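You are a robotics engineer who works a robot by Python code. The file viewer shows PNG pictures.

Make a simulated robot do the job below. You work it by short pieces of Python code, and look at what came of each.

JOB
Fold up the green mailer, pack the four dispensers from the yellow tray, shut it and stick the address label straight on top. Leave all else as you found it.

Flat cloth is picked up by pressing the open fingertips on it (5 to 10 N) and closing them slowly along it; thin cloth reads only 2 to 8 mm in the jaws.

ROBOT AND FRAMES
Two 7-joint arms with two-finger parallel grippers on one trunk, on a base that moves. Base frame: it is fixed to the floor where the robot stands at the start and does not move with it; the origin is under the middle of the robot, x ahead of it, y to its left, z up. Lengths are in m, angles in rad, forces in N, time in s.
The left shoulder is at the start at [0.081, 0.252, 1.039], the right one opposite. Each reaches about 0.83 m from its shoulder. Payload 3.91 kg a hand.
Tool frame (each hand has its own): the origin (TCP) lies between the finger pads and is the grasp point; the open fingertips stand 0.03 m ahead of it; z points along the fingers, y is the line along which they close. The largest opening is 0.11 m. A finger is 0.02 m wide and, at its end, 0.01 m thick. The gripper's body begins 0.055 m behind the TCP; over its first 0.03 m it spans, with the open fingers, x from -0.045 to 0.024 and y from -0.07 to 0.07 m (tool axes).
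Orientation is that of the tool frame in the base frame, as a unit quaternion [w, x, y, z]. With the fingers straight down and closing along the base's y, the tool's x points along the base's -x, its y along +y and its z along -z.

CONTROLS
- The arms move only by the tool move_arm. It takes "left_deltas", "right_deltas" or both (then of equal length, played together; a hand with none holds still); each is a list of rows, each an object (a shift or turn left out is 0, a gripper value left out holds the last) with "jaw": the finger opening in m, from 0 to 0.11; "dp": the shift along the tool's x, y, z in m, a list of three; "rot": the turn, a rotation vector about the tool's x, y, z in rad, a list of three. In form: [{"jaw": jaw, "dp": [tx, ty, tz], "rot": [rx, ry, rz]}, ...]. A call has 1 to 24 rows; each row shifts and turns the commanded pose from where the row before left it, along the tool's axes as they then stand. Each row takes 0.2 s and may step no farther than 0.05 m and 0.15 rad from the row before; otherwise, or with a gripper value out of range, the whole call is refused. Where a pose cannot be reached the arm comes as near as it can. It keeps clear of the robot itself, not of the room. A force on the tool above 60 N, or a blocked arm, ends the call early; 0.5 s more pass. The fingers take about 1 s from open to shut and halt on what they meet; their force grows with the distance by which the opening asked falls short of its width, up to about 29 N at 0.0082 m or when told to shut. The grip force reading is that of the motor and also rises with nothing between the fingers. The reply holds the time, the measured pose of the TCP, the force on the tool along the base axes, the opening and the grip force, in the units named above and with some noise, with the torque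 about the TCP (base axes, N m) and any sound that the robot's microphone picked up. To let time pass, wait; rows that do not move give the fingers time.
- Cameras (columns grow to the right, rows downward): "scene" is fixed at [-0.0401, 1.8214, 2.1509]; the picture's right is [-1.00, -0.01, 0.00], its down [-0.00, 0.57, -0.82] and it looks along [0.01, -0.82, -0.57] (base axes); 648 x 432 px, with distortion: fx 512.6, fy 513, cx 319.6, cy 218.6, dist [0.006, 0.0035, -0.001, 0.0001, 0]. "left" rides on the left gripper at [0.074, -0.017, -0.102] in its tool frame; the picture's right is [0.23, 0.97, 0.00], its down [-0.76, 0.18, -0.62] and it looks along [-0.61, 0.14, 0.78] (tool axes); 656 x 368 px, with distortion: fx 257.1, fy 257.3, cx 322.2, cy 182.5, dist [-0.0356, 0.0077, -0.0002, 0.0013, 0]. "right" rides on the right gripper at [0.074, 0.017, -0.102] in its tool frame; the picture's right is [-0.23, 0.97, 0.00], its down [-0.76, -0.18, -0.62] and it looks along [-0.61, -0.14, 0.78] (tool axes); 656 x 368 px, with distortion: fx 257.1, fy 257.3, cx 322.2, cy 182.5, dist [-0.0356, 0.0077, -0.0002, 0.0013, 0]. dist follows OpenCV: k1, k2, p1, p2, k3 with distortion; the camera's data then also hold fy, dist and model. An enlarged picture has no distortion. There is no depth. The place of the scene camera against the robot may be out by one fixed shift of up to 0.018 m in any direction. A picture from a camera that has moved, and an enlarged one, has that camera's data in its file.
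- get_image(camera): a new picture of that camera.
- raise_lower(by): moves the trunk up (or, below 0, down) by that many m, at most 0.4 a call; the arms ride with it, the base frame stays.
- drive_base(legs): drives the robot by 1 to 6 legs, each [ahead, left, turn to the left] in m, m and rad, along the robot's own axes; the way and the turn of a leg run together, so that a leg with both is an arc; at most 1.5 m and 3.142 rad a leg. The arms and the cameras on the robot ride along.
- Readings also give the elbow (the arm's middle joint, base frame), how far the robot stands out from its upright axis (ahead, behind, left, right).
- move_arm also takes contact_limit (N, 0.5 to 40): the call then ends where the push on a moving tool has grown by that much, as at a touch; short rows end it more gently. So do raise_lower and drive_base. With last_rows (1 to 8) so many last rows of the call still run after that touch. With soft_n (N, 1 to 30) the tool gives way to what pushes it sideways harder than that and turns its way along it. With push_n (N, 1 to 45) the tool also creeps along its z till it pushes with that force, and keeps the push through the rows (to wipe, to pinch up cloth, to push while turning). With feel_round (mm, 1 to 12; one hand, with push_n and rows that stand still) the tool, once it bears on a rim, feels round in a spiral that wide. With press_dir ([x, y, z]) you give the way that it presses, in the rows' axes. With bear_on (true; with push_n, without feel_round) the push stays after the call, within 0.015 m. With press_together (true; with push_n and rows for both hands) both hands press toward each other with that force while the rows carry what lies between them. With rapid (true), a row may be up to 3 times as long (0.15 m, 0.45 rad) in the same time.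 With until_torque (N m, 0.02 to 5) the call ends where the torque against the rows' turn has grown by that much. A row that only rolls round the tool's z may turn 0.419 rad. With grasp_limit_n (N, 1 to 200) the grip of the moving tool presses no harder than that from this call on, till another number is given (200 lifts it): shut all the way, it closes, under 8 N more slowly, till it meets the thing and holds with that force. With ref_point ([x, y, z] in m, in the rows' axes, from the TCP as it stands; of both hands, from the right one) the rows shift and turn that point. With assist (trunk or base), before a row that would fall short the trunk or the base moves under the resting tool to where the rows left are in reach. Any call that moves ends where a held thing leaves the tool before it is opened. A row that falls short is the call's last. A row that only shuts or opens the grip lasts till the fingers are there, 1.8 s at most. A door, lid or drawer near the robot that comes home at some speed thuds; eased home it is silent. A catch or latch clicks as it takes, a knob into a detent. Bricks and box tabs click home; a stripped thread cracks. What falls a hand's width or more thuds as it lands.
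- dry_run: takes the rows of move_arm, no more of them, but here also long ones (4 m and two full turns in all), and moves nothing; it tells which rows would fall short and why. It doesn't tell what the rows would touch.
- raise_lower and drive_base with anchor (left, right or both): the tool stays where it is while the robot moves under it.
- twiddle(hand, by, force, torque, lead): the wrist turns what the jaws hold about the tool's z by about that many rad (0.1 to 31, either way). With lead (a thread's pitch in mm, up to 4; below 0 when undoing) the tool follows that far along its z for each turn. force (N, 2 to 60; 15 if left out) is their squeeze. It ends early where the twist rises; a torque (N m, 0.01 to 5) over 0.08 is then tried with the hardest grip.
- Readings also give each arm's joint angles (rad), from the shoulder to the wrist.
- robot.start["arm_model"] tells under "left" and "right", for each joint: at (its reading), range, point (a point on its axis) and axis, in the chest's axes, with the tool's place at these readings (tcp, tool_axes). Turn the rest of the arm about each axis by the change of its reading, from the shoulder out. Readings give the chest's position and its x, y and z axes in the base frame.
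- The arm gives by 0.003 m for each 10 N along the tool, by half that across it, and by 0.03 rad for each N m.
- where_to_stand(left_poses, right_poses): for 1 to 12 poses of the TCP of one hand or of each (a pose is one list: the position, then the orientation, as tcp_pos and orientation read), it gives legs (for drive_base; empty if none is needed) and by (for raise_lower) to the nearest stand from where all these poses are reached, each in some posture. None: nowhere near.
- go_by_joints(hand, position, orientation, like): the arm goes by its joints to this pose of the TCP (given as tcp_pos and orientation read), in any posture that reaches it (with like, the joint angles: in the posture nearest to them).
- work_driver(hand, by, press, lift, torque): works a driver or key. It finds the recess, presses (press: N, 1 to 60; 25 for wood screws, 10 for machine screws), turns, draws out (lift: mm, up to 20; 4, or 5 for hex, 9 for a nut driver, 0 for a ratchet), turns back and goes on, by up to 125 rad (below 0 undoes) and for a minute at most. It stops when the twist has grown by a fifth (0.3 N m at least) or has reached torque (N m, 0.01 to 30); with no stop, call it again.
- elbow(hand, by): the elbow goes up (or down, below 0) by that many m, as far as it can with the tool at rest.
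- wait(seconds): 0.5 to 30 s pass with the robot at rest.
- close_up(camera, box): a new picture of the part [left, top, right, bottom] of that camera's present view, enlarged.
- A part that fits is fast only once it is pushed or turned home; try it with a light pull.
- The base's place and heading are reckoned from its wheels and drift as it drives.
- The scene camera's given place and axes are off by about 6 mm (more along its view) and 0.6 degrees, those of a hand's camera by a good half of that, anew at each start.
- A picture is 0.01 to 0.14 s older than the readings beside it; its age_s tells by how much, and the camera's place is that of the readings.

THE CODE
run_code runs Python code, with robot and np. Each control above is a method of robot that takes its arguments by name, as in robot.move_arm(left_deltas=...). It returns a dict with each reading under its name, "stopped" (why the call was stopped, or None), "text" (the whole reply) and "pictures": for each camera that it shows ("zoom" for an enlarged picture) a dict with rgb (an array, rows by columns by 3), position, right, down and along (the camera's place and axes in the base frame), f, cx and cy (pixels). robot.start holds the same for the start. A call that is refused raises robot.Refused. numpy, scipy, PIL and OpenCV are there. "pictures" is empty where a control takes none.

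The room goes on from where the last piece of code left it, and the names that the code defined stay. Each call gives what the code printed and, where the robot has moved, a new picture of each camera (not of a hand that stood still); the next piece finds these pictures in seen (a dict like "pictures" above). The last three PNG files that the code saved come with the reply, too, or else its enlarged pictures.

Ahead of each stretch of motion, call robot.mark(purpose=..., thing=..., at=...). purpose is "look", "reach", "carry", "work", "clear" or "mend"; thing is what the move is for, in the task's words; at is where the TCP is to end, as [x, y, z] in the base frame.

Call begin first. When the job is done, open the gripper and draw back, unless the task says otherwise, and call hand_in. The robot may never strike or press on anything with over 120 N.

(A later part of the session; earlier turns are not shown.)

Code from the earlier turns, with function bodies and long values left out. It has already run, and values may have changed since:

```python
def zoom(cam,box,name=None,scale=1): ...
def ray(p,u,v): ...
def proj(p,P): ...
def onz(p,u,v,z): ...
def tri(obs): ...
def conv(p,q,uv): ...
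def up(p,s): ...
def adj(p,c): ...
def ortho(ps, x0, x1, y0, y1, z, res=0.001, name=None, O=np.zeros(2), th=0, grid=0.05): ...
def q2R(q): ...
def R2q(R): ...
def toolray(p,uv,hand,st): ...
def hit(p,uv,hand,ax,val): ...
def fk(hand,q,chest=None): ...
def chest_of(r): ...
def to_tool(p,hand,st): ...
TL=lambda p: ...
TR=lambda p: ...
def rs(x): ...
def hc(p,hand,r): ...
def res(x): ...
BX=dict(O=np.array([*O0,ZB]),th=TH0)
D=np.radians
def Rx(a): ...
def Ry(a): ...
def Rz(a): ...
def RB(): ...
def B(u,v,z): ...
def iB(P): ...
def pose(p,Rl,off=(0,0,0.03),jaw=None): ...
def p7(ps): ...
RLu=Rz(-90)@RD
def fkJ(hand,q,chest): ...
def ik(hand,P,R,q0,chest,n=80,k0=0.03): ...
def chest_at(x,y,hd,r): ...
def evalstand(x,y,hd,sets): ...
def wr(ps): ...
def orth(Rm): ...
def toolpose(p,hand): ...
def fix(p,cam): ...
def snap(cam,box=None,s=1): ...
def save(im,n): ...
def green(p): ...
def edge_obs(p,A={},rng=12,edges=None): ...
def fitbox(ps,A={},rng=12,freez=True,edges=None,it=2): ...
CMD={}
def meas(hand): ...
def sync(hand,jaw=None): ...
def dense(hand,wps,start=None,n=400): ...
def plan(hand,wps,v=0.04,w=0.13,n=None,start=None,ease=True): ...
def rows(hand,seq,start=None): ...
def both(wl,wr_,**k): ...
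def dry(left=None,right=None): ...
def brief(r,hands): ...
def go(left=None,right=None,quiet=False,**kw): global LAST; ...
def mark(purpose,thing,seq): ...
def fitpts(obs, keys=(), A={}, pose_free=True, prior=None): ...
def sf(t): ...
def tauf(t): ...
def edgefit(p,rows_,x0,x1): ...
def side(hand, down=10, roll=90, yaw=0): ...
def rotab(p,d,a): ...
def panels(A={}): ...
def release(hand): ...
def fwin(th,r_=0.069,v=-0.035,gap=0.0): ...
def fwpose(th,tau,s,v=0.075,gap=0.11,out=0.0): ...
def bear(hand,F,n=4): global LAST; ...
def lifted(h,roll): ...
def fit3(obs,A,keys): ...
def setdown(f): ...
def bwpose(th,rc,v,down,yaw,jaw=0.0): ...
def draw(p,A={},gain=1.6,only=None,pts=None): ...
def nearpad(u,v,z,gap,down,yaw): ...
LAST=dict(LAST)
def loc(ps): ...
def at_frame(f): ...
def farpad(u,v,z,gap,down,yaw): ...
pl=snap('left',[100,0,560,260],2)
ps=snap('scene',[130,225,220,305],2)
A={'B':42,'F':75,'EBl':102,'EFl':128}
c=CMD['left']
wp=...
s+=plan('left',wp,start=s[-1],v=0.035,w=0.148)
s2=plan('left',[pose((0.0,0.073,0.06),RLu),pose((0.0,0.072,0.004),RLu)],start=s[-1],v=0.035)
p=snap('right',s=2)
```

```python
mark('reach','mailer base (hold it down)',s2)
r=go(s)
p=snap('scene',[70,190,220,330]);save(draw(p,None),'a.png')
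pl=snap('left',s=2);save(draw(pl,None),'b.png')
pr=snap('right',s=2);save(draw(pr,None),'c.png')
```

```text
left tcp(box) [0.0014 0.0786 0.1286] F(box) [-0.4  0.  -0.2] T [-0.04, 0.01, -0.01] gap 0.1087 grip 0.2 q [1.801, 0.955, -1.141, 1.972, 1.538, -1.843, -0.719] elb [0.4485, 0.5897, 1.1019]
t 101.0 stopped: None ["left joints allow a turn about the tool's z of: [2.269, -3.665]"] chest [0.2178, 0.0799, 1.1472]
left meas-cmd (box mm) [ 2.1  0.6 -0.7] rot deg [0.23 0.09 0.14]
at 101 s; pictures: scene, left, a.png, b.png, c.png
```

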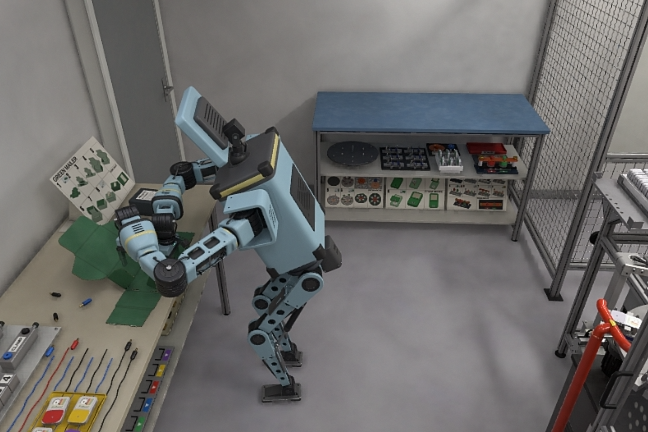

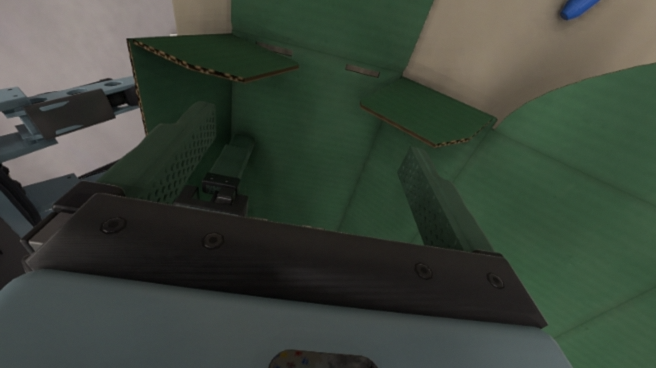

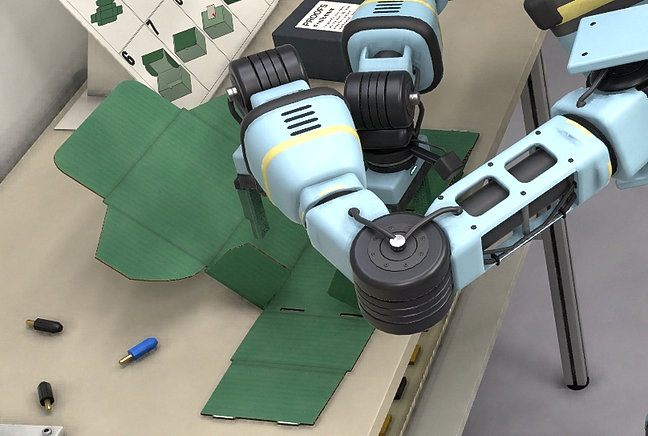

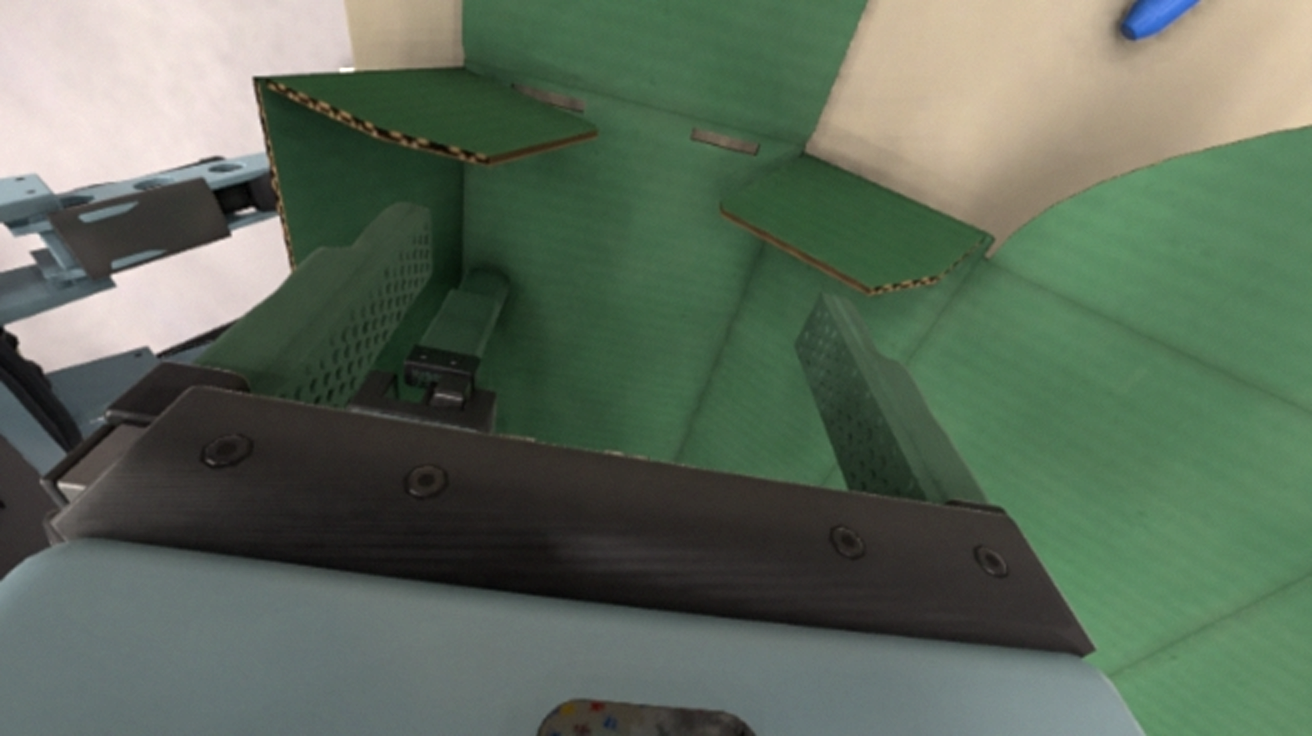

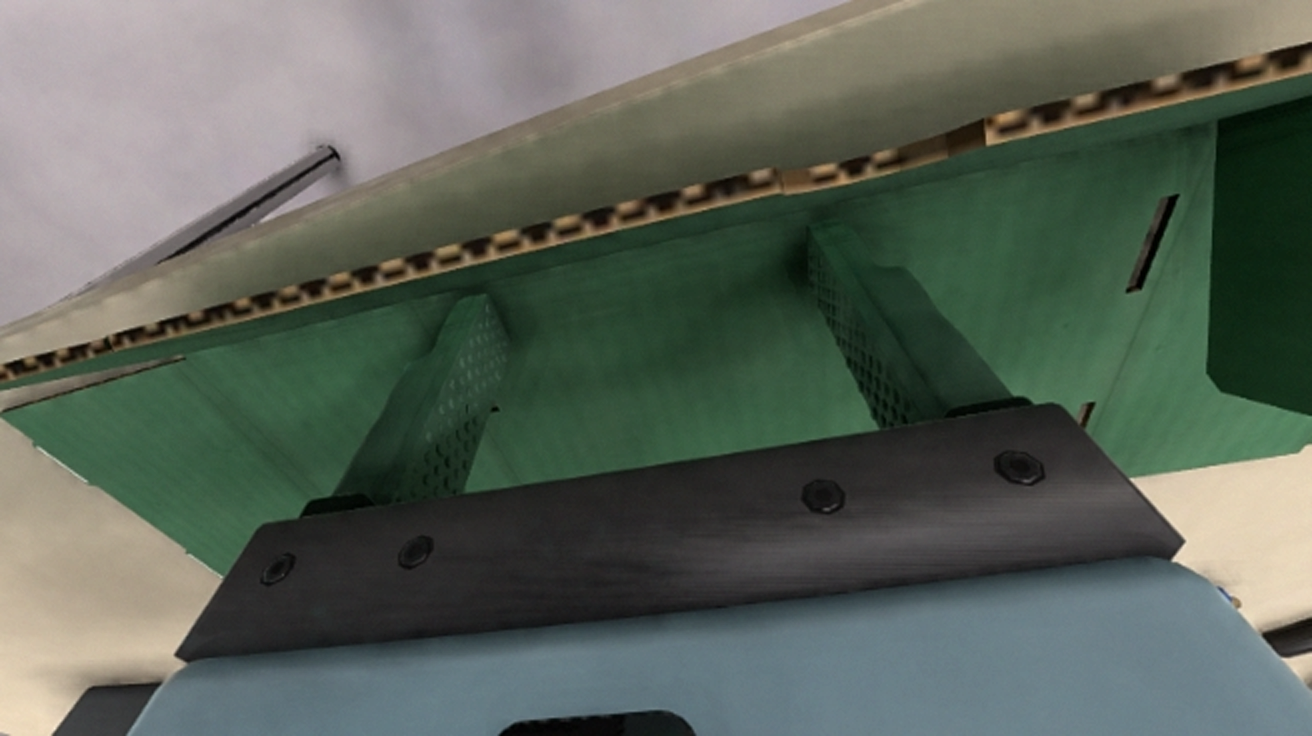

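```python
obs=[(pl,'EFl',(1,2),(597,131)),(pl,'EFl',3,(490,161)),(pl,'EFl',5,(258,78)),(pl,'EBl',(1,2),(720,207)),(pl,'EBl',3,(870,292)),(pl,'EBl',5,(992,237)),
(pl,'slot1l',(0,1,2,3),(726,141)),(pl,'slot-1l',(0,1,2,3),(548,98)),(pl,'B',1,(805,152)),(pl,'F',1,(465,68))]
A=fitpts(obs,['F','B','EFl','EBl'],dict(F=70,B=42,EFl=100,EBl=100),pose_free=False)
save(draw(pl,A),'a.png')
P=panels(A);print(P['EFl'],P['EBl'])
```

```text
pose [0.6227 0.2803] -7.85 {'F': 62.3, 'B': 41.9, 'EFl': 91.4, 'EBl': 101.1} res mm [-0.3  0.1 -1.2 -0.2  1.4  1.3  1.   0.2  0.   0.  -2.   2.   0.9  0.3  1.6 -0.5 -1.2  1.1  2.6  0.5]
[[-0.0729  0.103   0.0014]
 [-0.0173  0.1014  0.0306]
 [-0.0154  0.1013  0.0367]
 [-0.0422  0.1013  0.0876]
 [-0.0699  0.1019  0.0877]
 [-0.1092  0.103   0.0705]] [[0.0739 0.103  0.0006]
 [0.0327 0.0909 0.0464]
 [0.0331 0.09   0.0527]
 [0.0759 0.09   0.0911]
 [0.1017 0.0947 0.0819]
 [0.1319 0.103  0.0527]]
at 101 s; pictures: a.png
```

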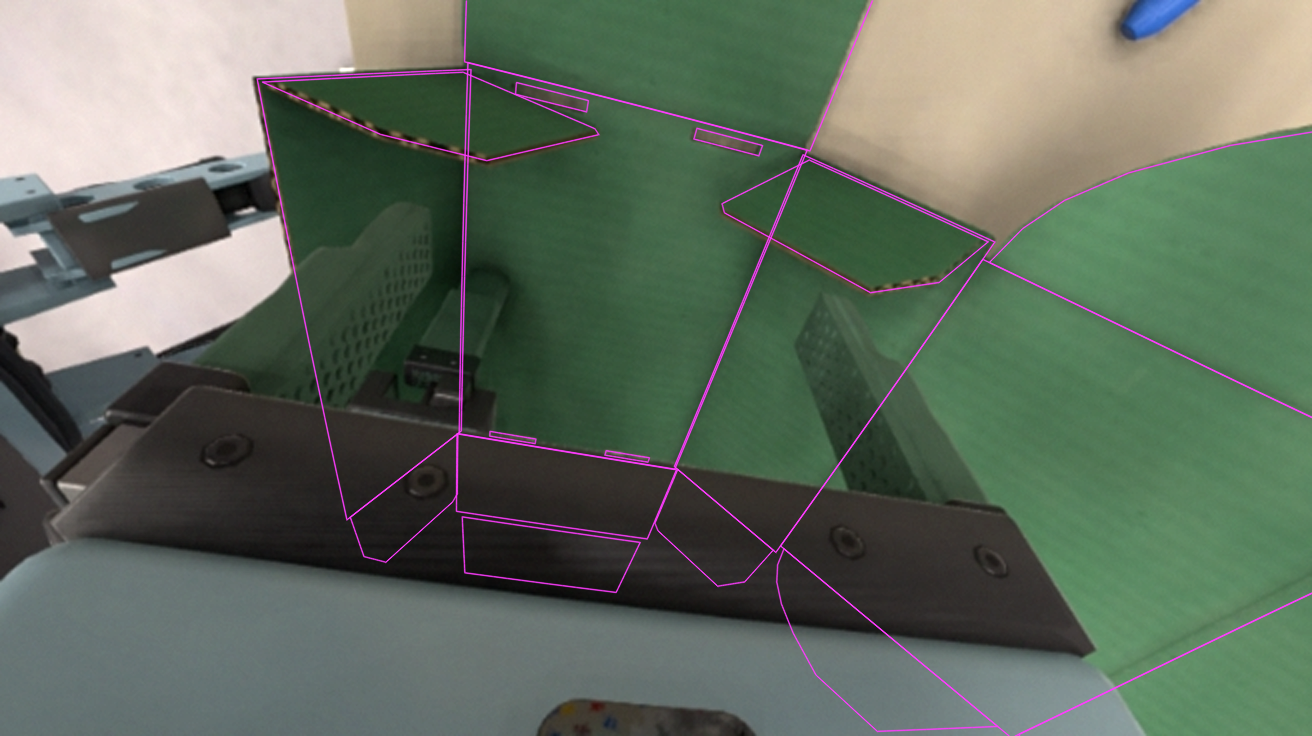

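```python
r=go(s2)
r=bear('left',25)
import linecache
ks=[k for k in linecache.cache if not k.endswith('.py') or 'piece' in k or 'cell' in k]
print(ks[-15:], go.__code__.co_filename)
```

```text
left tcp(box) [-0.0002  0.0711  0.0333] F(box) [ 0.3 -0.7 -0.4] T [-0.02, 0.0, 0.0] gap 0.1087 grip 0.0 q [1.646, 0.955, -1.244, 1.984, 1.368, -1.667, -0.719] elb [0.4384, 0.589, 1.0666]
t 102.2 stopped: None ["left joints allow a turn about the tool's z of: [2.269, -2.094]"] chest [0.2177, 0.0793, 1.1452]
left meas-cmd (box mm) [ 1.1 -1.7 -1.5] rot deg [0.25 0.15 0.08]
left tcp(box) [-0.0002  0.0688  0.0304] F(box) [-4.9  1.  26.2] T [0.0, 0.33, -0.01] gap 0.1086 grip 0.1 q [1.635, 0.955, -1.244, 1.981, 1.36, -1.656, -0.726] elb [0.4396, 0.5895, 1.0635]
t 103.2 stopped: None ["left joints allow a turn about the tool's z of: [2.269, -3.84]"] chest [0.2166, 0.0808, 1.1468]
['code53', 'code54', 'code55', 'code56', 'code57', 'code58', 'code59', 'code60', 'code61', 'code62', 'code63', 'code64', 'code65', 'code66', 'code67'] code17
at 103 s; pictures: scene, left
```

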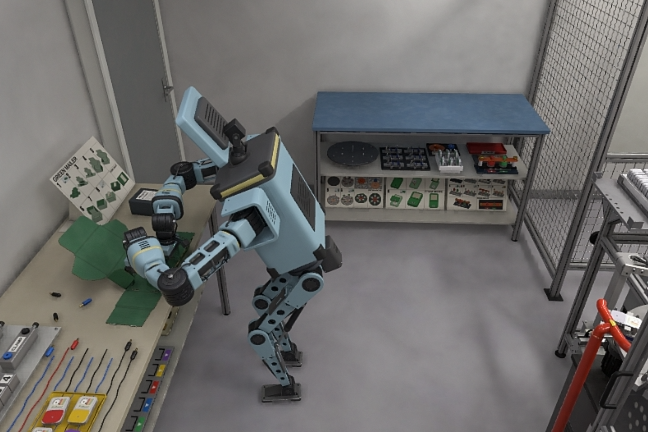

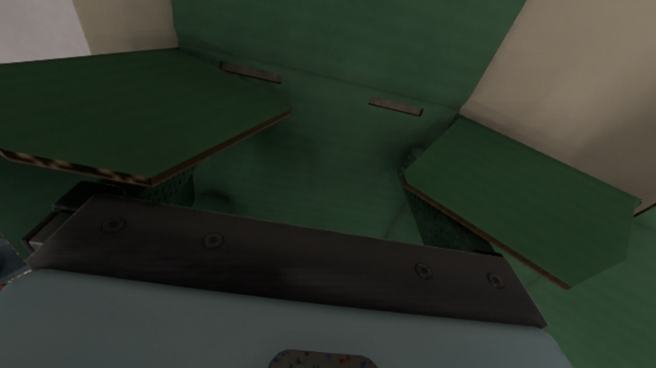

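```python
def hboxes(hand,g):
    cy=-0.017 if hand=='left' else 0.017;o=[]
    for s_ in(1,-1):
        f=lambda a,b:(min(s_*a,s_*b),max(s_*a,s_*b))
        o+=[('tip%+d'%s_,(-.01,.01),f(g/2,g/2+.008),(0,.03)),('fin%+d'%s_,(-.01,.01),f(g/2,g/2+.013),(-.055,0)),('car',(-.015,.015),f(0,g/2+.015),(-.075,-.05))]
    o+=[('body',(-.045,.024),(-.057,.057),(-.125,-.055)),('wrist',(-.04,.04),(-.04,.04),(-.16,-.125)),('drum',(-.05,.05),(-.05,.05),(-.235,-.15)),('cam',(.068,.107),(cy-.022,cy+.022),(-.135,-.09)),('brk',(.02,.085),(cy-.015,cy+.015),(-.145,-.115))]
    return o
def hdist(hand,ps,W):
    X=(W-ps[0])@ps[1];best=(9,None,None)
    for n,*b in hboxes(hand,ps[2]):
        b=np.array(b);q=np.abs(X-b.mean(1))-(b[:,1]-b[:,0])/2
        d=np.linalg.norm(np.maximum(q,0),axis=1)+np.minimum(q.max(1),0);i=d.argmin()
        if d[i]<best[0]:best=(d[i],n,i)
    return best
def hpts(hand,ps,st=0.008):
    o=[]
    for n,*b in hboxes(hand,ps[2]):
        ax=[np.linspace(a,c,max(2,int((c-a)/st)+1)) for a,c in b];Gd=np.stack(np.meshgrid(*ax,indexing='ij'),-1)
        m=np.ones(Gd.shape[:3],bool);m[1:-1,1:-1,1:-1]=False;o.append(Gd[m])
    return np.concatenate(o)@ps[1].T+ps[0]
def polypts(P,st=0.004):
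    c=P.mean(0);o=[]
    for a,b in zip(P,np.roll(P,-1,0)):
        n=max(2,int(np.linalg.norm(b-a)/st)+1);e=np.linspace(a,b,n);m=max(2,int(np.linalg.norm((a+b)/2-c)/st)+1)
        o+=[c+(e-c)*f for f in np.linspace(0,1,m)]
    return np.concatenate(o)
def world(A,skip=()):
    return {k:polypts(P)@RB().T+BX['O'] for k,P in panels(A).items() if not k.startswith('slot') and k not in skip}
LBL=polypts(np.array([(0.705,-0.118,0.93),(0.84,-0.145,0.93),(0.818,-0.257,0.93),(0.685,-0.23,0.93)]),0.008)
def check(hand,seq,A,skip=(),other=None,thr=0.012,step=1):
    oh='left' if hand=='right' else 'right';Wd=None
    for i in list(range(0,len(seq)-1,step))+[len(seq)-1]:
        ps=seq[i]
        if callable(A):Wd=world(A(i),skip)
        elif Wd is None:Wd=world(A,skip)
        Wd['label']=LBL;Wd['other']=hpts(oh,(other[i] if isinstance(other,list) else other) or CMD[oh])
        o=[]
        for k,W in Wd.items():
            d,n,j=hdist(hand,ps,W)
            if d<thr*(2.5 if k in('other','label') else 1):o.append('%s/%s %.0f'%(k,n,d*1000))
        zt=hpts(hand,ps,0.03)[:,2].min()-0.8605
        print(i,'tip',iB(ps[0]+0.03*ps[1][:,2]).round(3),'g %.3f'%ps[2],'ztab %.0f'%(zt*1000),o)
def ikrun(hand,seq,step=3):
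    q=LAST[hand+'_joint angles'];ch=chest_of(LAST)
    for i,ps in enumerate(seq):
        q,e,pts_,m=ik(hand,ps[0],ps[1],q,ch,n=25,k0=0.01)
        if i%step==0 or i==len(seq)-1 or e>0.002:print(i,q.round(2),'err %.3f'%e,'margin %.2f'%m.min(),'elb',pts_[3].round(2),'wr',pts_[5].round(2))
def rpad(e,u,v,z,gap,down,yaw=0):
    # right hand, side posture; inner finger's pad at (u,v,z); e=-1 front ear, +1 back ear; yaw>0 turns the tips toward -u
    return pose((u,v,z),side('right',down,90,yaw),(0,-e*gap/2,0.03),gap)
print(RB().T@rpad(-1,0,0,0,0.08,11)[1])
LB=LAST;LAST=dict(LAST);LAST['right_wrist_force']=[0,0,20];release('right');c=CMD['right'];print(iB(c[0]))
release('left');print('left',iB(CMD['left'][0]),iB(meas('left')[0]))
s=[(c[0]+[0,0,0.012],c[1],0.09)]
wp=[pose((-0.05,-0.07,0.03),side('right',84,4),jaw=0.07),pose((-0.05,-0.14,0.05),side('right',62,30),jaw=0.04),pose((-0.085,-0.20,0.056),side('right',32,70,3),jaw=0.03),rpad(-1,-0.122,-0.192,0.053,0.03,15,8),rpad(-1,-0.124,-0.162,0.052,0.035,12,8)]
s+=plan('right',wp,start=s[-1],v=0.035,w=0.148);print(len(s))
A=dict(F=62.3,B=42,EFl=91,EBl=101)
check('right',s,A);ikrun('right',s);dry(right=s)
```

```text
[[-0.      1.      0.    ]
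 [ 0.1908  0.      0.9816]
 [ 0.9816  0.     -0.1908]]
[-0.0568 -0.0405  0.0193]
left [0.0017 0.0698 0.0166] [0.0017 0.0698 0.0297]
17
0 tip [-0.057 -0.04   0.001] g 0.090 ztab 4 ['base/tip-1 1', 'F/tip-1 4', 'EFr/tip-1 12', 'other/car 5']
1 tip [-0.054 -0.052  0.013] g 0.082 ztab 14 ['base/tip-1 12', 'F/tip-1 10', 'EFr/tip-1 11', 'other/body 20']
2 tip [-0.049 -0.076  0.032] g 0.067 ztab 29 []
3 tip [-0.047 -0.097  0.04 ] g 0.057 ztab 34 []
4 tip [-0.047 -0.114  0.045] g 0.049 ztab 37 []
5 tip [-0.049 -0.129  0.048] g 0.043 ztab 38 []
6 tip [-0.05  -0.142  0.05 ] g 0.039 ztab 39 []
7 tip [-0.053 -0.156  0.051] g 0.037 ztab 39 []
8 tip [-0.057 -0.17   0.053] g 0.034 ztab 39 []
9 tip [-0.062 -0.182  0.054] g 0.032 ztab 40 []
10 tip [-0.069 -0.192  0.054] g 0.031 ztab 41 []
11 tip [-0.078 -0.199  0.055] g 0.030 ztab 43 []
12 tip [-0.091 -0.2    0.056] g 0.030 ztab 45 []
13 tip [-0.109 -0.2    0.056] g 0.030 ztab 45 []
14 tip [-0.129 -0.199  0.054] g 0.030 ztab 40 []
15 tip [-0.139 -0.182  0.052] g 0.032 ztab 31 []
16 tip [-0.141 -0.164  0.052] g 0.035 ztab 28 []
0 [ 1.96 -0.25 -1.66  1.37 -1.63  1.48 -1.37] err 0.000 margin 0.15 elb [ 0.55 -0.06  1.11] wr [0.56 0.25 1.08]
3 [ 2.    0.08 -1.6   1.78 -1.66  1.32 -1.09] err 0.000 margin 0.48 elb [ 0.57 -0.17  1.13] wr [0.56 0.14 1.12]
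6 [ 1.91  0.38 -1.55  2.1  -1.83  1.12 -0.72] err 0.000 margin 0.42 elb [ 0.55 -0.27  1.1 ] wr [0.54 0.04 1.11]
9 [ 1.7   0.66 -1.46  2.3  -1.98  0.92 -0.45] err 0.000 margin 0.21 elb [ 0.5  -0.35  1.05] wr [ 0.52 -0.04  1.07]
12 [ 1.43  0.84 -1.35  2.4  -2.    0.64 -0.32] err 0.000 margin 0.12 elb [ 0.44 -0.4   1.  ] wr [ 0.49 -0.1   1.03]
15 [ 1.18  0.83 -1.34  2.38 -1.91  0.35 -0.36] err 0.000 margin 0.13 elb [ 0.4  -0.4   0.96] wr [ 0.46 -0.09  0.97]
16 [ 1.13  0.77 -1.32  2.35 -1.96  0.37 -0.34] err 0.000 margin 0.16 elb [ 0.4  -0.38  0.94] wr [ 0.46 -0.08  0.96]
DRY every row is in reach
at 103 s; pictures: scene
```

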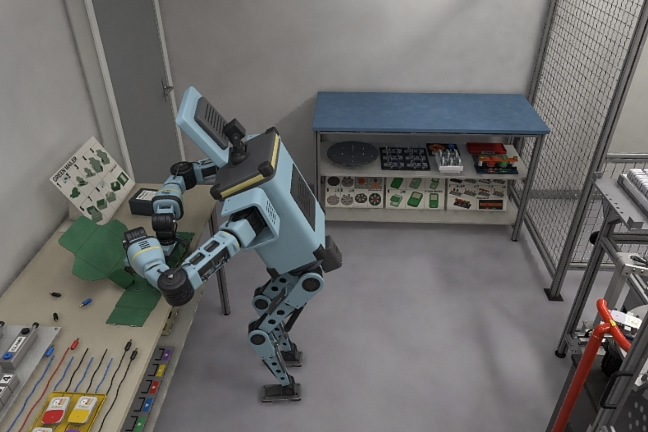

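```python
mark('reach','green mailer ear',s);r=go(right=s);brief(r,['left'])
pr=snap('right',s=2);ps=snap('scene',[70,190,220,330])
save(draw(pr,A),'a.png');save(draw(ps,A),'b.png')
```

```text
right tcp(box) [-0.1373 -0.1934  0.0593] F(box) [ 1.   0.  -0.2] T [0.02, -0.03, 0.01] gap 0.0347 grip 0.1 q [1.152, 0.766, -1.33, 2.358, -1.972, 0.365, -0.321] elb [0.4083, -0.3794, 0.939]
t 107.6 stopped: None ["right joints allow a turn about the tool's z of: [3.665, -3.665]"] chest [0.2166, 0.0801, 1.1457]
right meas-cmd (box mm) [-1.7 -0.6  0.6] rot deg [-0.09  0.33  0.14]
left tcp(box) [-0.0001  0.0688  0.0304] F(box) [-5.8 -0.9 25.1] T [0.02, 0.26, 0.03] gap 0.1086 grip 0.0 q [1.635, 0.955, -1.243, 1.983, 1.36, -1.658, -0.724] elb [0.4396, 0.5895, 1.0635]
t 107.6 stopped: None ["right joints allow a turn about the tool's z of: [3.665, -3.665]"] chest [0.2166, 0.0801, 1.1457]
at 108 s; pictures: scene, right, a.png, b.png
```

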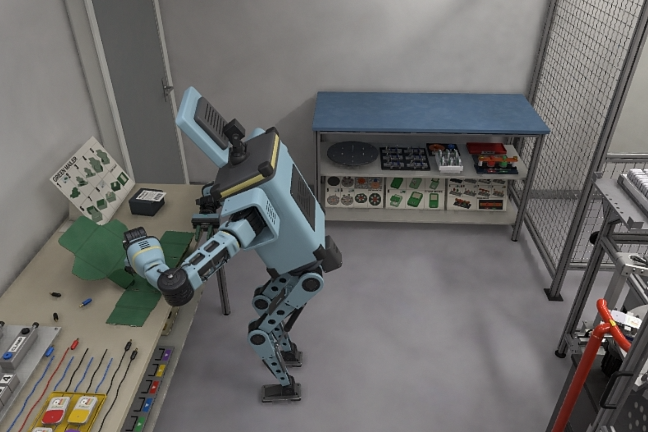

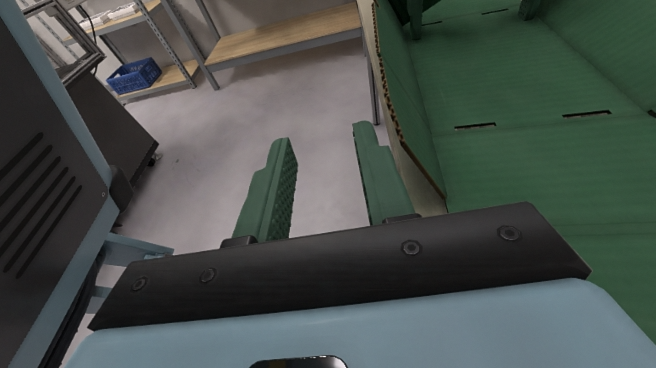

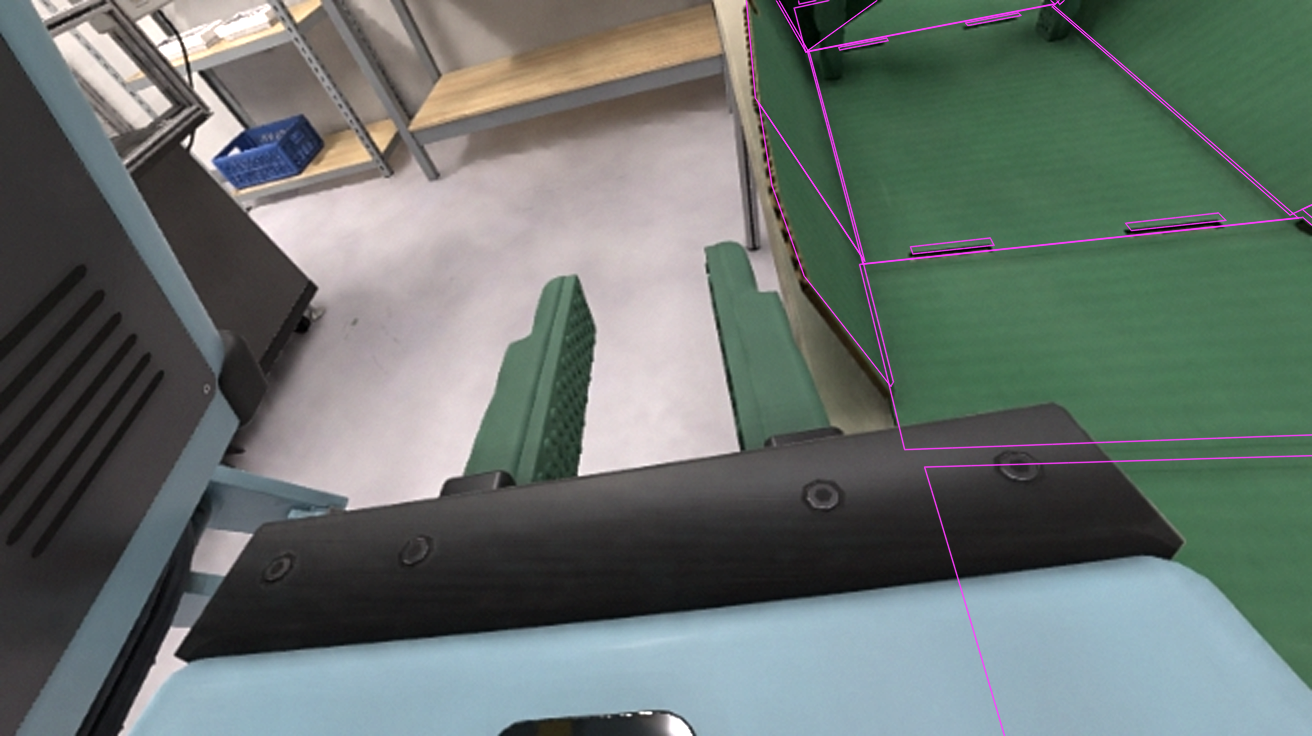

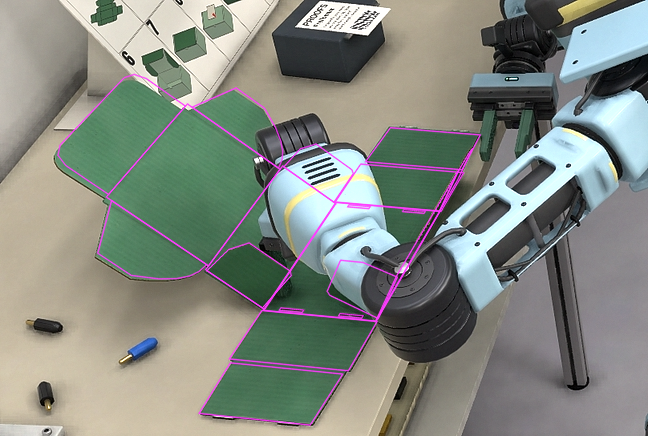

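```python
wp=[rpad(-1,-0.10,-0.157,0.052,0.05,11,5),rpad(-1,-0.08,-0.157,0.053,0.065,11,2),rpad(-1,-0.062,-0.149,0.054,0.078,11,0),rpad(-1,-0.05,-0.133,0.055,0.08,11,0),rpad(-1,-0.047,-0.11,0.055,0.08,11,0),rpad(-1,-0.05,-0.088,0.055,0.07,11,0),rpad(-1,-0.054,-0.077,0.055,0.042,11,0)]
s=plan('right',wp,v=0.013,w=0.08);print(len(s))
s+=[pose((-0.0735,-0.076,0.055),side('right',11,90),jaw=0.003)]*4
dry(right=s)
mark('work','green mailer ear',s);r=go(right=s,contact_limit=None) if False else go(right=s)
brief(r,['left'])
pr=snap('right',s=2);save(draw(pr,dict(A,F=90,EFr=171)),'a.png')
```

```text
11
DRY every row is in reach
right tcp(box) [-0.072  -0.1052  0.0629] F(box) [2.5 0.6 1.8] T [-0.12, -0.26, -0.4] gap 0.0067 grip 23.4 q [1.091, 0.436, -1.171, 2.108, -2.246, 0.504, -0.117] elb [0.4284, -0.2861, 0.8902]
t 110.9 stopped: None ["right joints allow a turn about the tool's z of: [3.316, -3.665]"] chest [0.2167, 0.0801, 1.146]
right meas-cmd (box mm) [ 3.2 -0.   1.8] rot deg [-0.13 -0.45 -0.78]
left tcp(box) [-0.      0.0688  0.0304] F(box) [-5.7 -0.6 25.7] T [-0.04, 0.2, -0.04] gap 0.1086 grip 0.1 q [1.635, 0.955, -1.243, 1.983, 1.36, -1.656, -0.724] elb [0.4396, 0.5895, 1.0635]
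t 110.9 stopped: None ["right joints allow a turn about the tool's z of: [3.316, -3.665]"] chest [0.2167, 0.0801, 1.146]
at 111 s; pictures: scene, right, a.png
```

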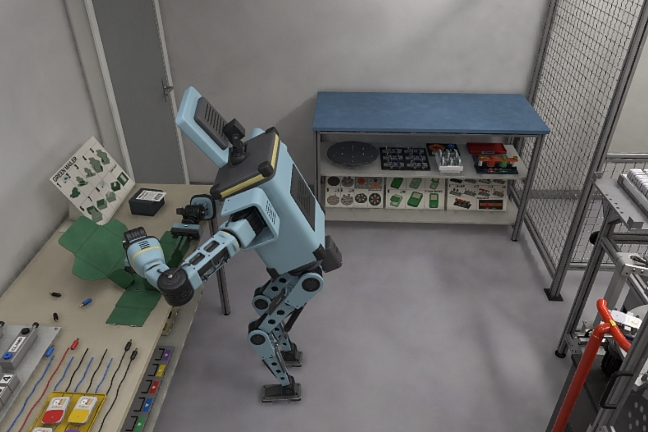

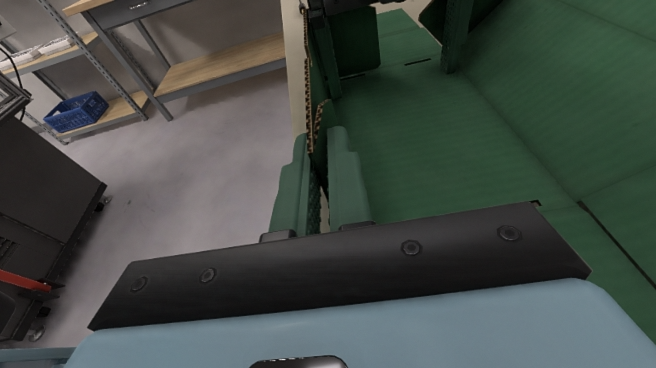

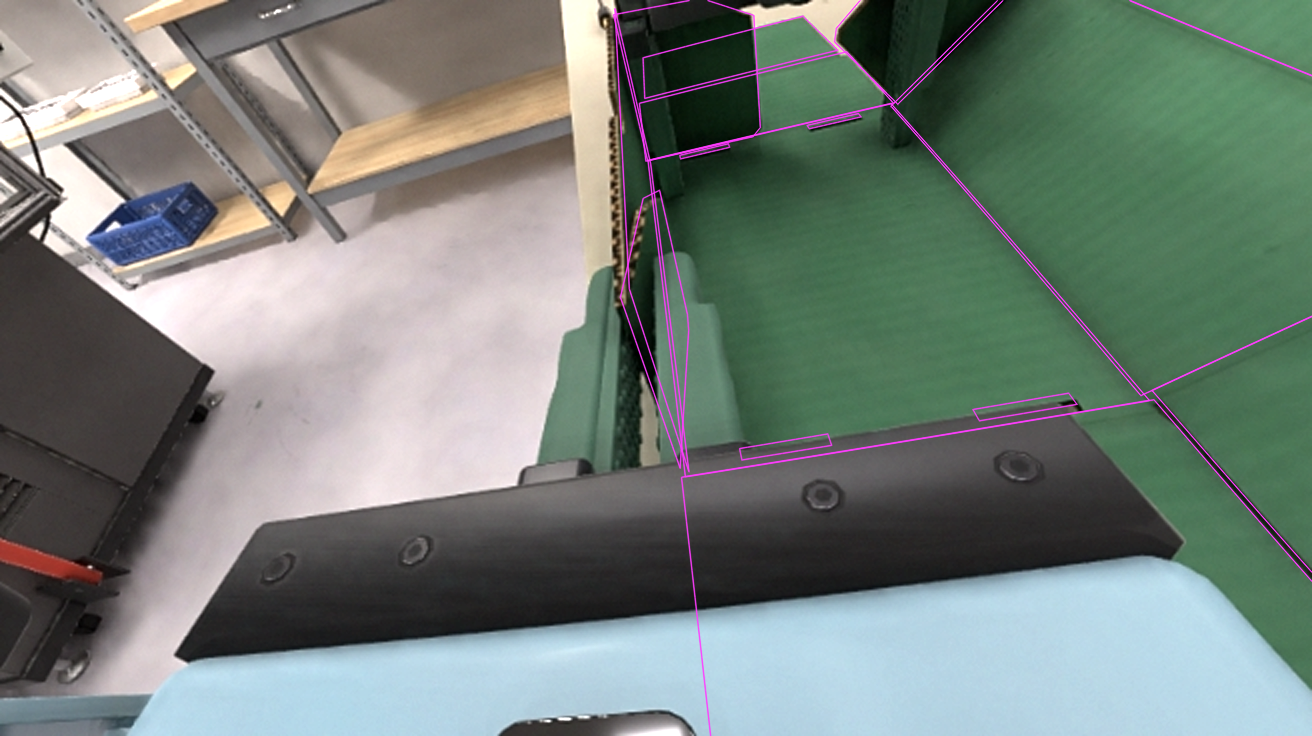

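```python
c=CMD['right']
s=[(c[0],c[1],0.025),(c[0]+RB()@[-0.004,-0.004,0],c[1],0.055)]
wp=[pose((-0.08,-0.115,0.058),side('right',13,90),jaw=0.078),pose((-0.055,-0.165,0.058),side('right',16,90,-3),jaw=0.07),pose((0.04,-0.198,0.052),side('right',20,90,-9),jaw=0.04),rpad(1,0.132,-0.194,0.042,0.03,24,-16),rpad(1,0.147,-0.16,0.034,0.03,24,-16)]
s+=plan('right',wp,start=s[-1],v=0.035,w=0.148);print(len(s))
A=dict(F=62.3,B=42,EFl=91,EBl=101,EFr=91)
check('right',s[5:],A,step=2);dry(right=s)
```

```text
13
0 tip [-0.035 -0.179  0.057] g 0.063 ztab 42 []
2 tip [ 0.031 -0.197  0.053] g 0.042 ztab 41 []
4 tip [ 0.101 -0.2    0.047] g 0.033 ztab 41 ['label/body 22']
6 tip [ 0.158 -0.18   0.037] g 0.030 ztab 31 ['label/drum 3']
7 tip [ 0.161 -0.164  0.034] g 0.030 ztab 27 ['label/drum 7']
DRY every row is in reach
at 111 s; pictures: scene
```

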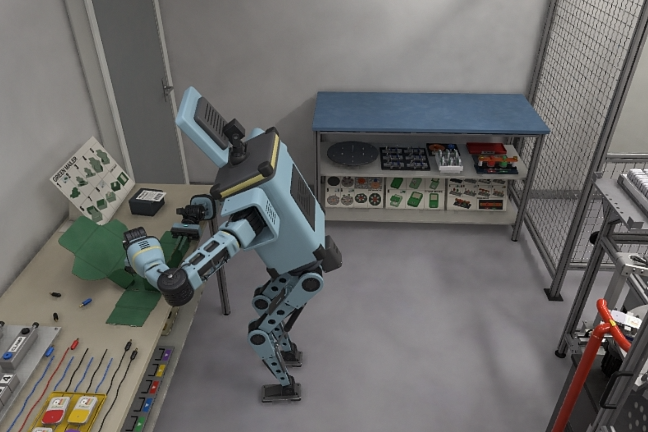

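```python
s=[(c[0],c[1],0.025),(c[0]+RB()@[-0.004,-0.004,0],c[1],0.055)]
wp=[pose((-0.08,-0.115,0.058),side('right',13,90),jaw=0.078),pose((-0.055,-0.165,0.058),side('right',18,90,-4),jaw=0.07),pose((0.04,-0.198,0.054),side('right',27,90,-12),jaw=0.04),rpad(1,0.13,-0.192,0.046,0.03,35,-20),rpad(1,0.15,-0.16,0.033,0.03,35,-20)]
s+=plan('right',wp,start=s[-1],v=0.035,w=0.148);print(len(s))
check('right',s[8:],A,step=1);dry(right=s)
wp=[rpad(1,0.115,-0.156,0.048,0.045,27,-13),rpad(1,0.082,-0.156,0.053,0.062,19,-6),rpad(1,0.062,-0.149,0.054,0.078,14,-2),rpad(1,0.05,-0.133,0.055,0.08,11,0),rpad(1,0.047,-0.11,0.055,0.08,11,0),rpad(1,0.05,-0.088,0.055,0.07,11,0),rpad(1,0.054,-0.077,0.055,0.042,11,0)]
s3=plan('right',wp,start=s[-1],v=0.014,w=0.09);print(len(s3))
check('right',s3,lambda i:dict(A,B=min(90,42+12*i)),skip=('EBr','base','Sl','Il','EFl','EBl'),step=2)
```

```text
13
0 tip [ 0.066 -0.199  0.053] g 0.036 ztab 46 []
1 tip [ 0.101 -0.199  0.05 ] g 0.033 ztab 44 []
2 tip [ 0.135 -0.198  0.047] g 0.030 ztab 41 []
3 tip [ 0.159 -0.18   0.039] g 0.030 ztab 33 []
4 tip [ 0.164 -0.165  0.033] g 0.030 ztab 27 []
DRY every row is in reach
13
0 tip [ 0.158 -0.164  0.037] g 0.033 ztab 31 []
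2 tip [ 0.134 -0.161  0.049] g 0.047 ztab 42 ['label/drum 29']
4 tip [ 0.112 -0.159  0.053] g 0.063 ztab 40 ['label/drum 8']
6 tip [ 0.094 -0.142  0.055] g 0.079 ztab 31 ['label/drum -6']
8 tip [ 0.088 -0.117  0.055] g 0.080 ztab 30 ['label/drum -1']
10 tip [ 0.085 -0.091  0.055] g 0.072 ztab 30 ['label/drum 24']
12 tip [ 0.075 -0.077  0.055] g 0.042 ztab 30 ['Dr/cam 5']
at 111 s; pictures: scene
```

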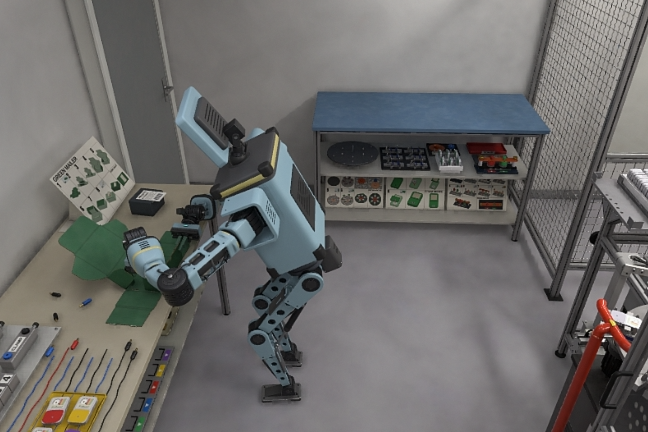

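```python
mark('reach','green mailer ear',s);r=go(right=s)
pr=snap('right',s=2);ps=snap('scene',[70,150,220,290])
save(draw(pr,A),'a.png');save(draw(ps,A),'b.png')
wp=[rpad(1,0.115,-0.156,0.048,0.042,30,-16),rpad(1,0.082,-0.155,0.053,0.06,27,-12),rpad(1,0.062,-0.148,0.054,0.076,25,-9),rpad(1,0.05,-0.132,0.055,0.08,21,-7),rpad(1,0.047,-0.11,0.055,0.08,16,-4),rpad(1,0.05,-0.089,0.055,0.07,12,-1),rpad(1,0.054,-0.079,0.055,0.042,10,0)]
s3=plan('right',wp,start=s[-1],v=0.014,w=0.09);print(len(s3))
check('right',s3,lambda i:dict(A,B=min(90,42+12*i)),skip=('EBr','base','Sl','Il','EFl','EBl'),step=2)
```

```text
right tcp(box) [ 0.1546 -0.1867  0.0536] F(box) [ 0.2  0.9 -0.1] T [0.0, 0.03, 0.04] gap 0.0306 grip 0.1 q [1.452, 0.506, -1.112, 1.691, -1.983, 0.805, -0.093] elb [0.499, -0.3073, 0.9802]
t 114.4 stopped: None ["right joints allow a turn about the tool's z of: [3.665, -4.538]"] chest [0.2176, 0.0803, 1.1472]
right meas-cmd (box mm) [ 0.1 -0.1  1.8] rot deg [-0.03  0.03  0.15]
12
0 tip [ 0.158 -0.164  0.037] g 0.032 ztab 31 []
2 tip [ 0.132 -0.162  0.049] g 0.044 ztab 43 []
4 tip [ 0.104 -0.158  0.054] g 0.070 ztab 47 []
6 tip [ 0.089 -0.135  0.055] g 0.080 ztab 45 []
8 tip [ 0.086 -0.107  0.055] g 0.079 ztab 36 ['label/drum 17']
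10 tip [ 0.079 -0.082  0.055] g 0.054 ztab 29 ['Dr/cam 11']
11 tip [ 0.075 -0.079  0.055] g 0.042 ztab 28 ['Dr/cam 9']
at 114 s; pictures: scene, right, a.png, b.png
```

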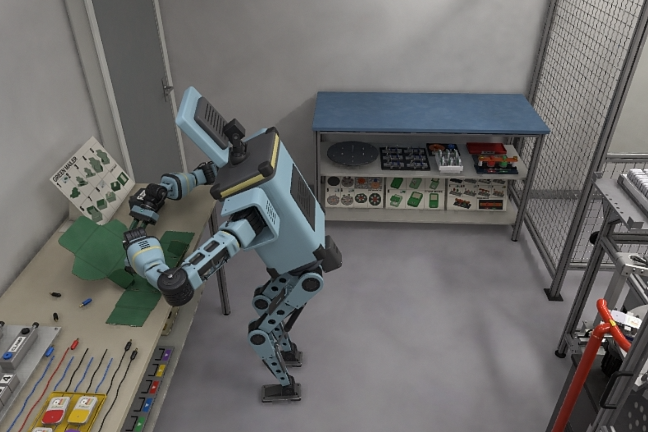

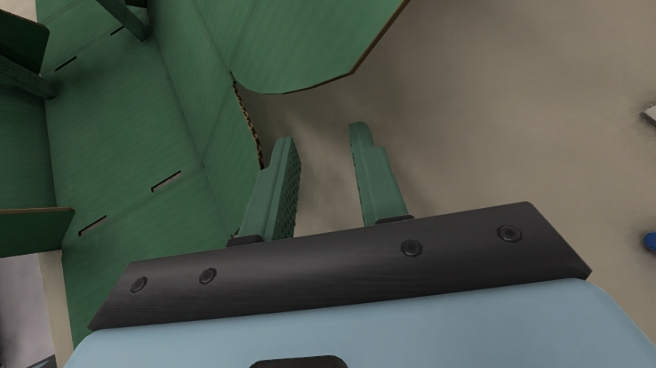

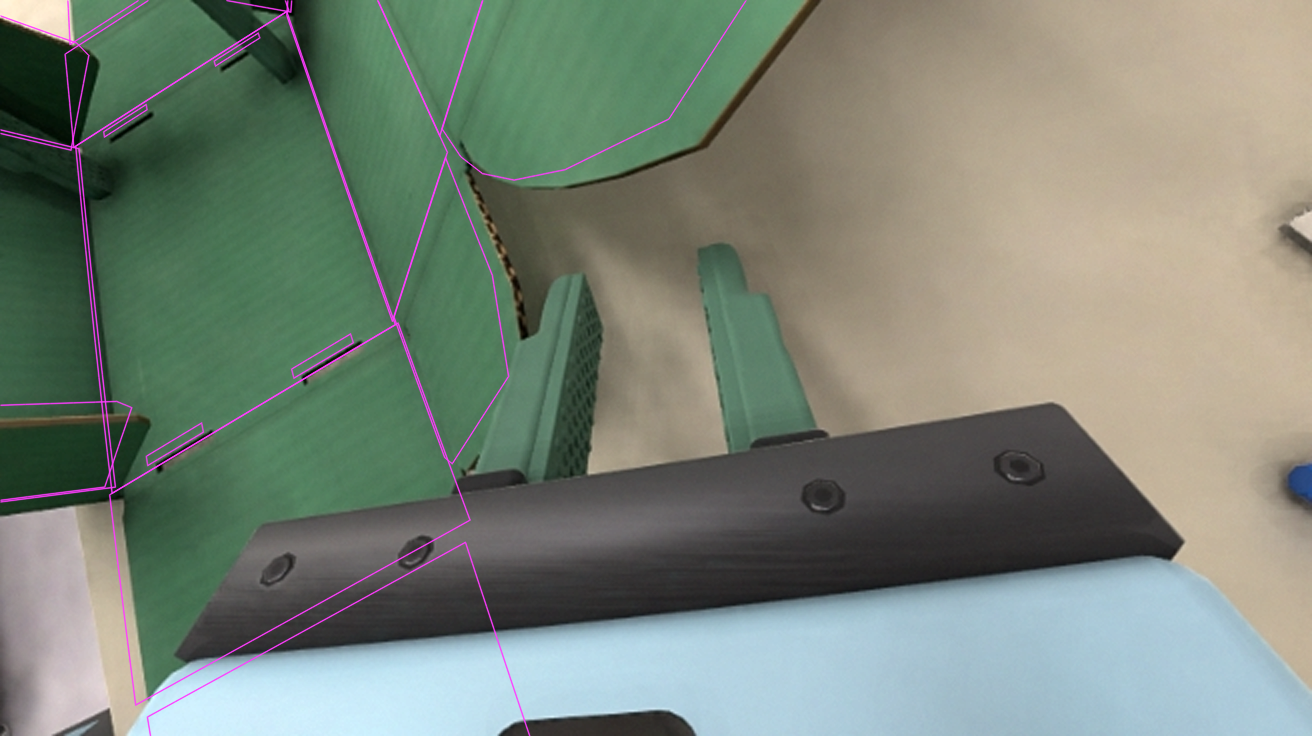

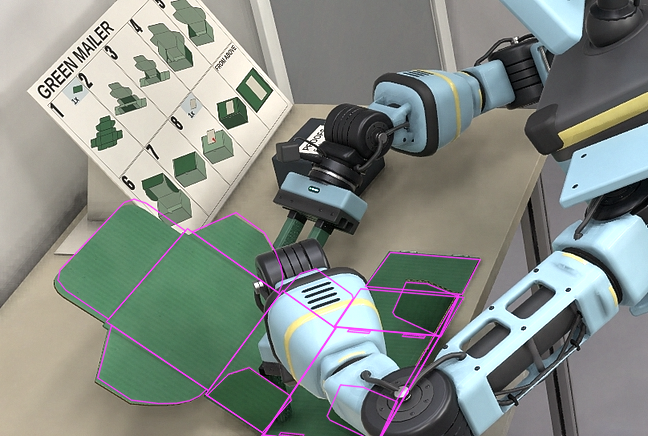

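```python
def snapavg(cam,box=None,s=1,n=5):
    ps=[snap(cam,box,s) for _ in range(n)];p=dict(ps[0])
    p['rgb']=np.mean([q['rgb'] for q in ps],0).astype('uint8')
    p['position']=np.mean([q['position'] for q in ps],0)
    for k in('right','down','along'):
        v=np.mean([q[k] for q in ps],0);p[k]=v/np.linalg.norm(v)
    print('pos sd mm',(np.std([q['position'] for q in ps],0)*1000).round(1))
    return p
pr=snapavg('right',s=2)
b0=dict(BX)
obs=[(pr,'slot1r',(0,1,2,3),(331,360)),(pr,'slot-1r',(0,1,2,3),(184,448)),(pr,'slot1l',(0,1,2,3),(240,57)),(pr,'slot-1l',(0,1,2,3),(131,126)),(pr,'Dr',5,(705,146)),(pr,'EFr',(1,2),(143,420)),(pr,'Sr',0,(123,498))]
A=fitpts(obs,['B','EFr'],A)
save(draw(pr,A),'a.png');print(iB(meas('right')[0]),iB(CMD['right'][0]),LAST['right_tcp_pos'],meas('right')[0])
```

```text
pos sd mm [0. 0. 0.]
pose [0.6256 0.2742] -7.48 {'F': 62.3, 'B': 41.5, 'EFl': 91, 'EBl': 101, 'EFr': 87.8} res mm [ 1.3  0.6  0.3  1.8  1.9 -3.6 -0.6 -1.1  1.  -4.2 -3.   0.4 -2.4  2.8]
[ 0.1509 -0.1837  0.052 ] [ 0.1508 -0.1836  0.0502] [0.7503, 0.0742, 0.9166] [0.7513 0.0724 0.915 ]
at 114 s; pictures: a.png
```

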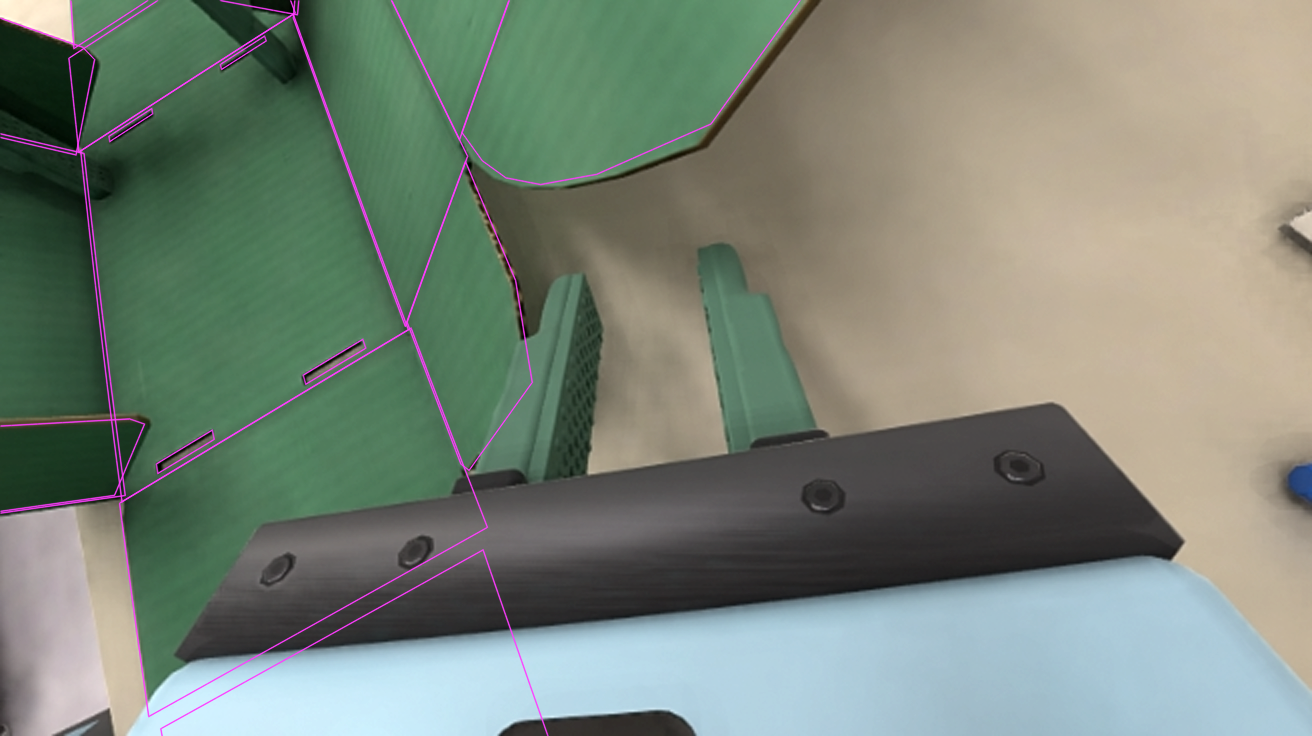

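```python
BX['O'][:2]=[0.624,0.2775];BX['th']=D(-7.7)
wp=[rpad(1,0.115,-0.156,0.048,0.042,30,-16),rpad(1,0.082,-0.155,0.053,0.06,27,-12),rpad(1,0.062,-0.148,0.054,0.076,25,-9),rpad(1,0.05,-0.132,0.055,0.08,21,-7),rpad(1,0.047,-0.11,0.055,0.08,16,-4),rpad(1,0.05,-0.089,0.055,0.07,12,-1),rpad(1,0.053,-0.079,0.055,0.042,10,0)]
s3=plan('right',wp,v=0.013,w=0.09);print(len(s3))
s3+=[pose((0.0705,-0.078,0.055),side('right',10,90),jaw=0.003)]*3
mark('work','green mailer ear',s3);r=go(right=s3);brief(r,['left'])
A=dict(A,B=90,EBr=171)
pr=snap('right',s=2);pl=snap('left',s=2);ps=snap('scene',[70,150,220,330])
save(draw(pr,A),'a.png');save(draw(pl,A,2.2),'b.png');save(draw(ps,A),'c.png')
```

```text
13
right tcp(box) [ 0.0852 -0.1215  0.0613] F(box) [ 0.9 -0.3 -1. ] T [-0.04, 0.01, -0.01] gap 0.0036 grip 0.0 q [1.23, 0.389, -0.993, 1.639, -1.429, 0.586, -0.869] elb [0.4668, -0.2719, 0.9188]
t 117.5 stopped: stopped in row 14 (right hand): the arm was blocked (hand on something outside); the commanded pose is now the measured one ["right joints allow a turn about the tool's z of: [5.934, -2.094]", 'the right forearm leant on something, up to 25 N', 'stops so far: 1', 'stopped in row 14 (right hand): the arm was blocked (hand on something outside); the commanded pose is now the measured one'] chest [0.2158, 0.0814, 1.1458]
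right meas-cmd (box mm) [ 15.1 -14.7   2.1] rot deg [-0.74 -0.06 -2.24]
left tcp(box) [-0.0036  0.075   0.0298] F(box) [0.  1.4 2.3] T [0.03, 0.12, -0.08] gap 0.1089 grip 0.1 q [1.637, 0.956, -1.244, 1.988, 1.351, -1.665, -0.731] elb [0.4396, 0.5895, 1.0635]
t 117.5 stopped: stopped in row 14 (right hand): the arm was blocked (hand on something outside); the commanded pose is now the measured one ["right joints allow a turn about the tool's z of: [5.934, -2.094]", 'the right forearm leant on something, up to 25 N', 'stops so far: 1', 'stopped in row 14 (right hand): the arm was blocked (hand on something outside); the commanded pose is now the measured one'] chest [0.2158, 0.0814, 1.1458]
at 118 s; pictures: scene, right, a.png, b.png, c.png
```

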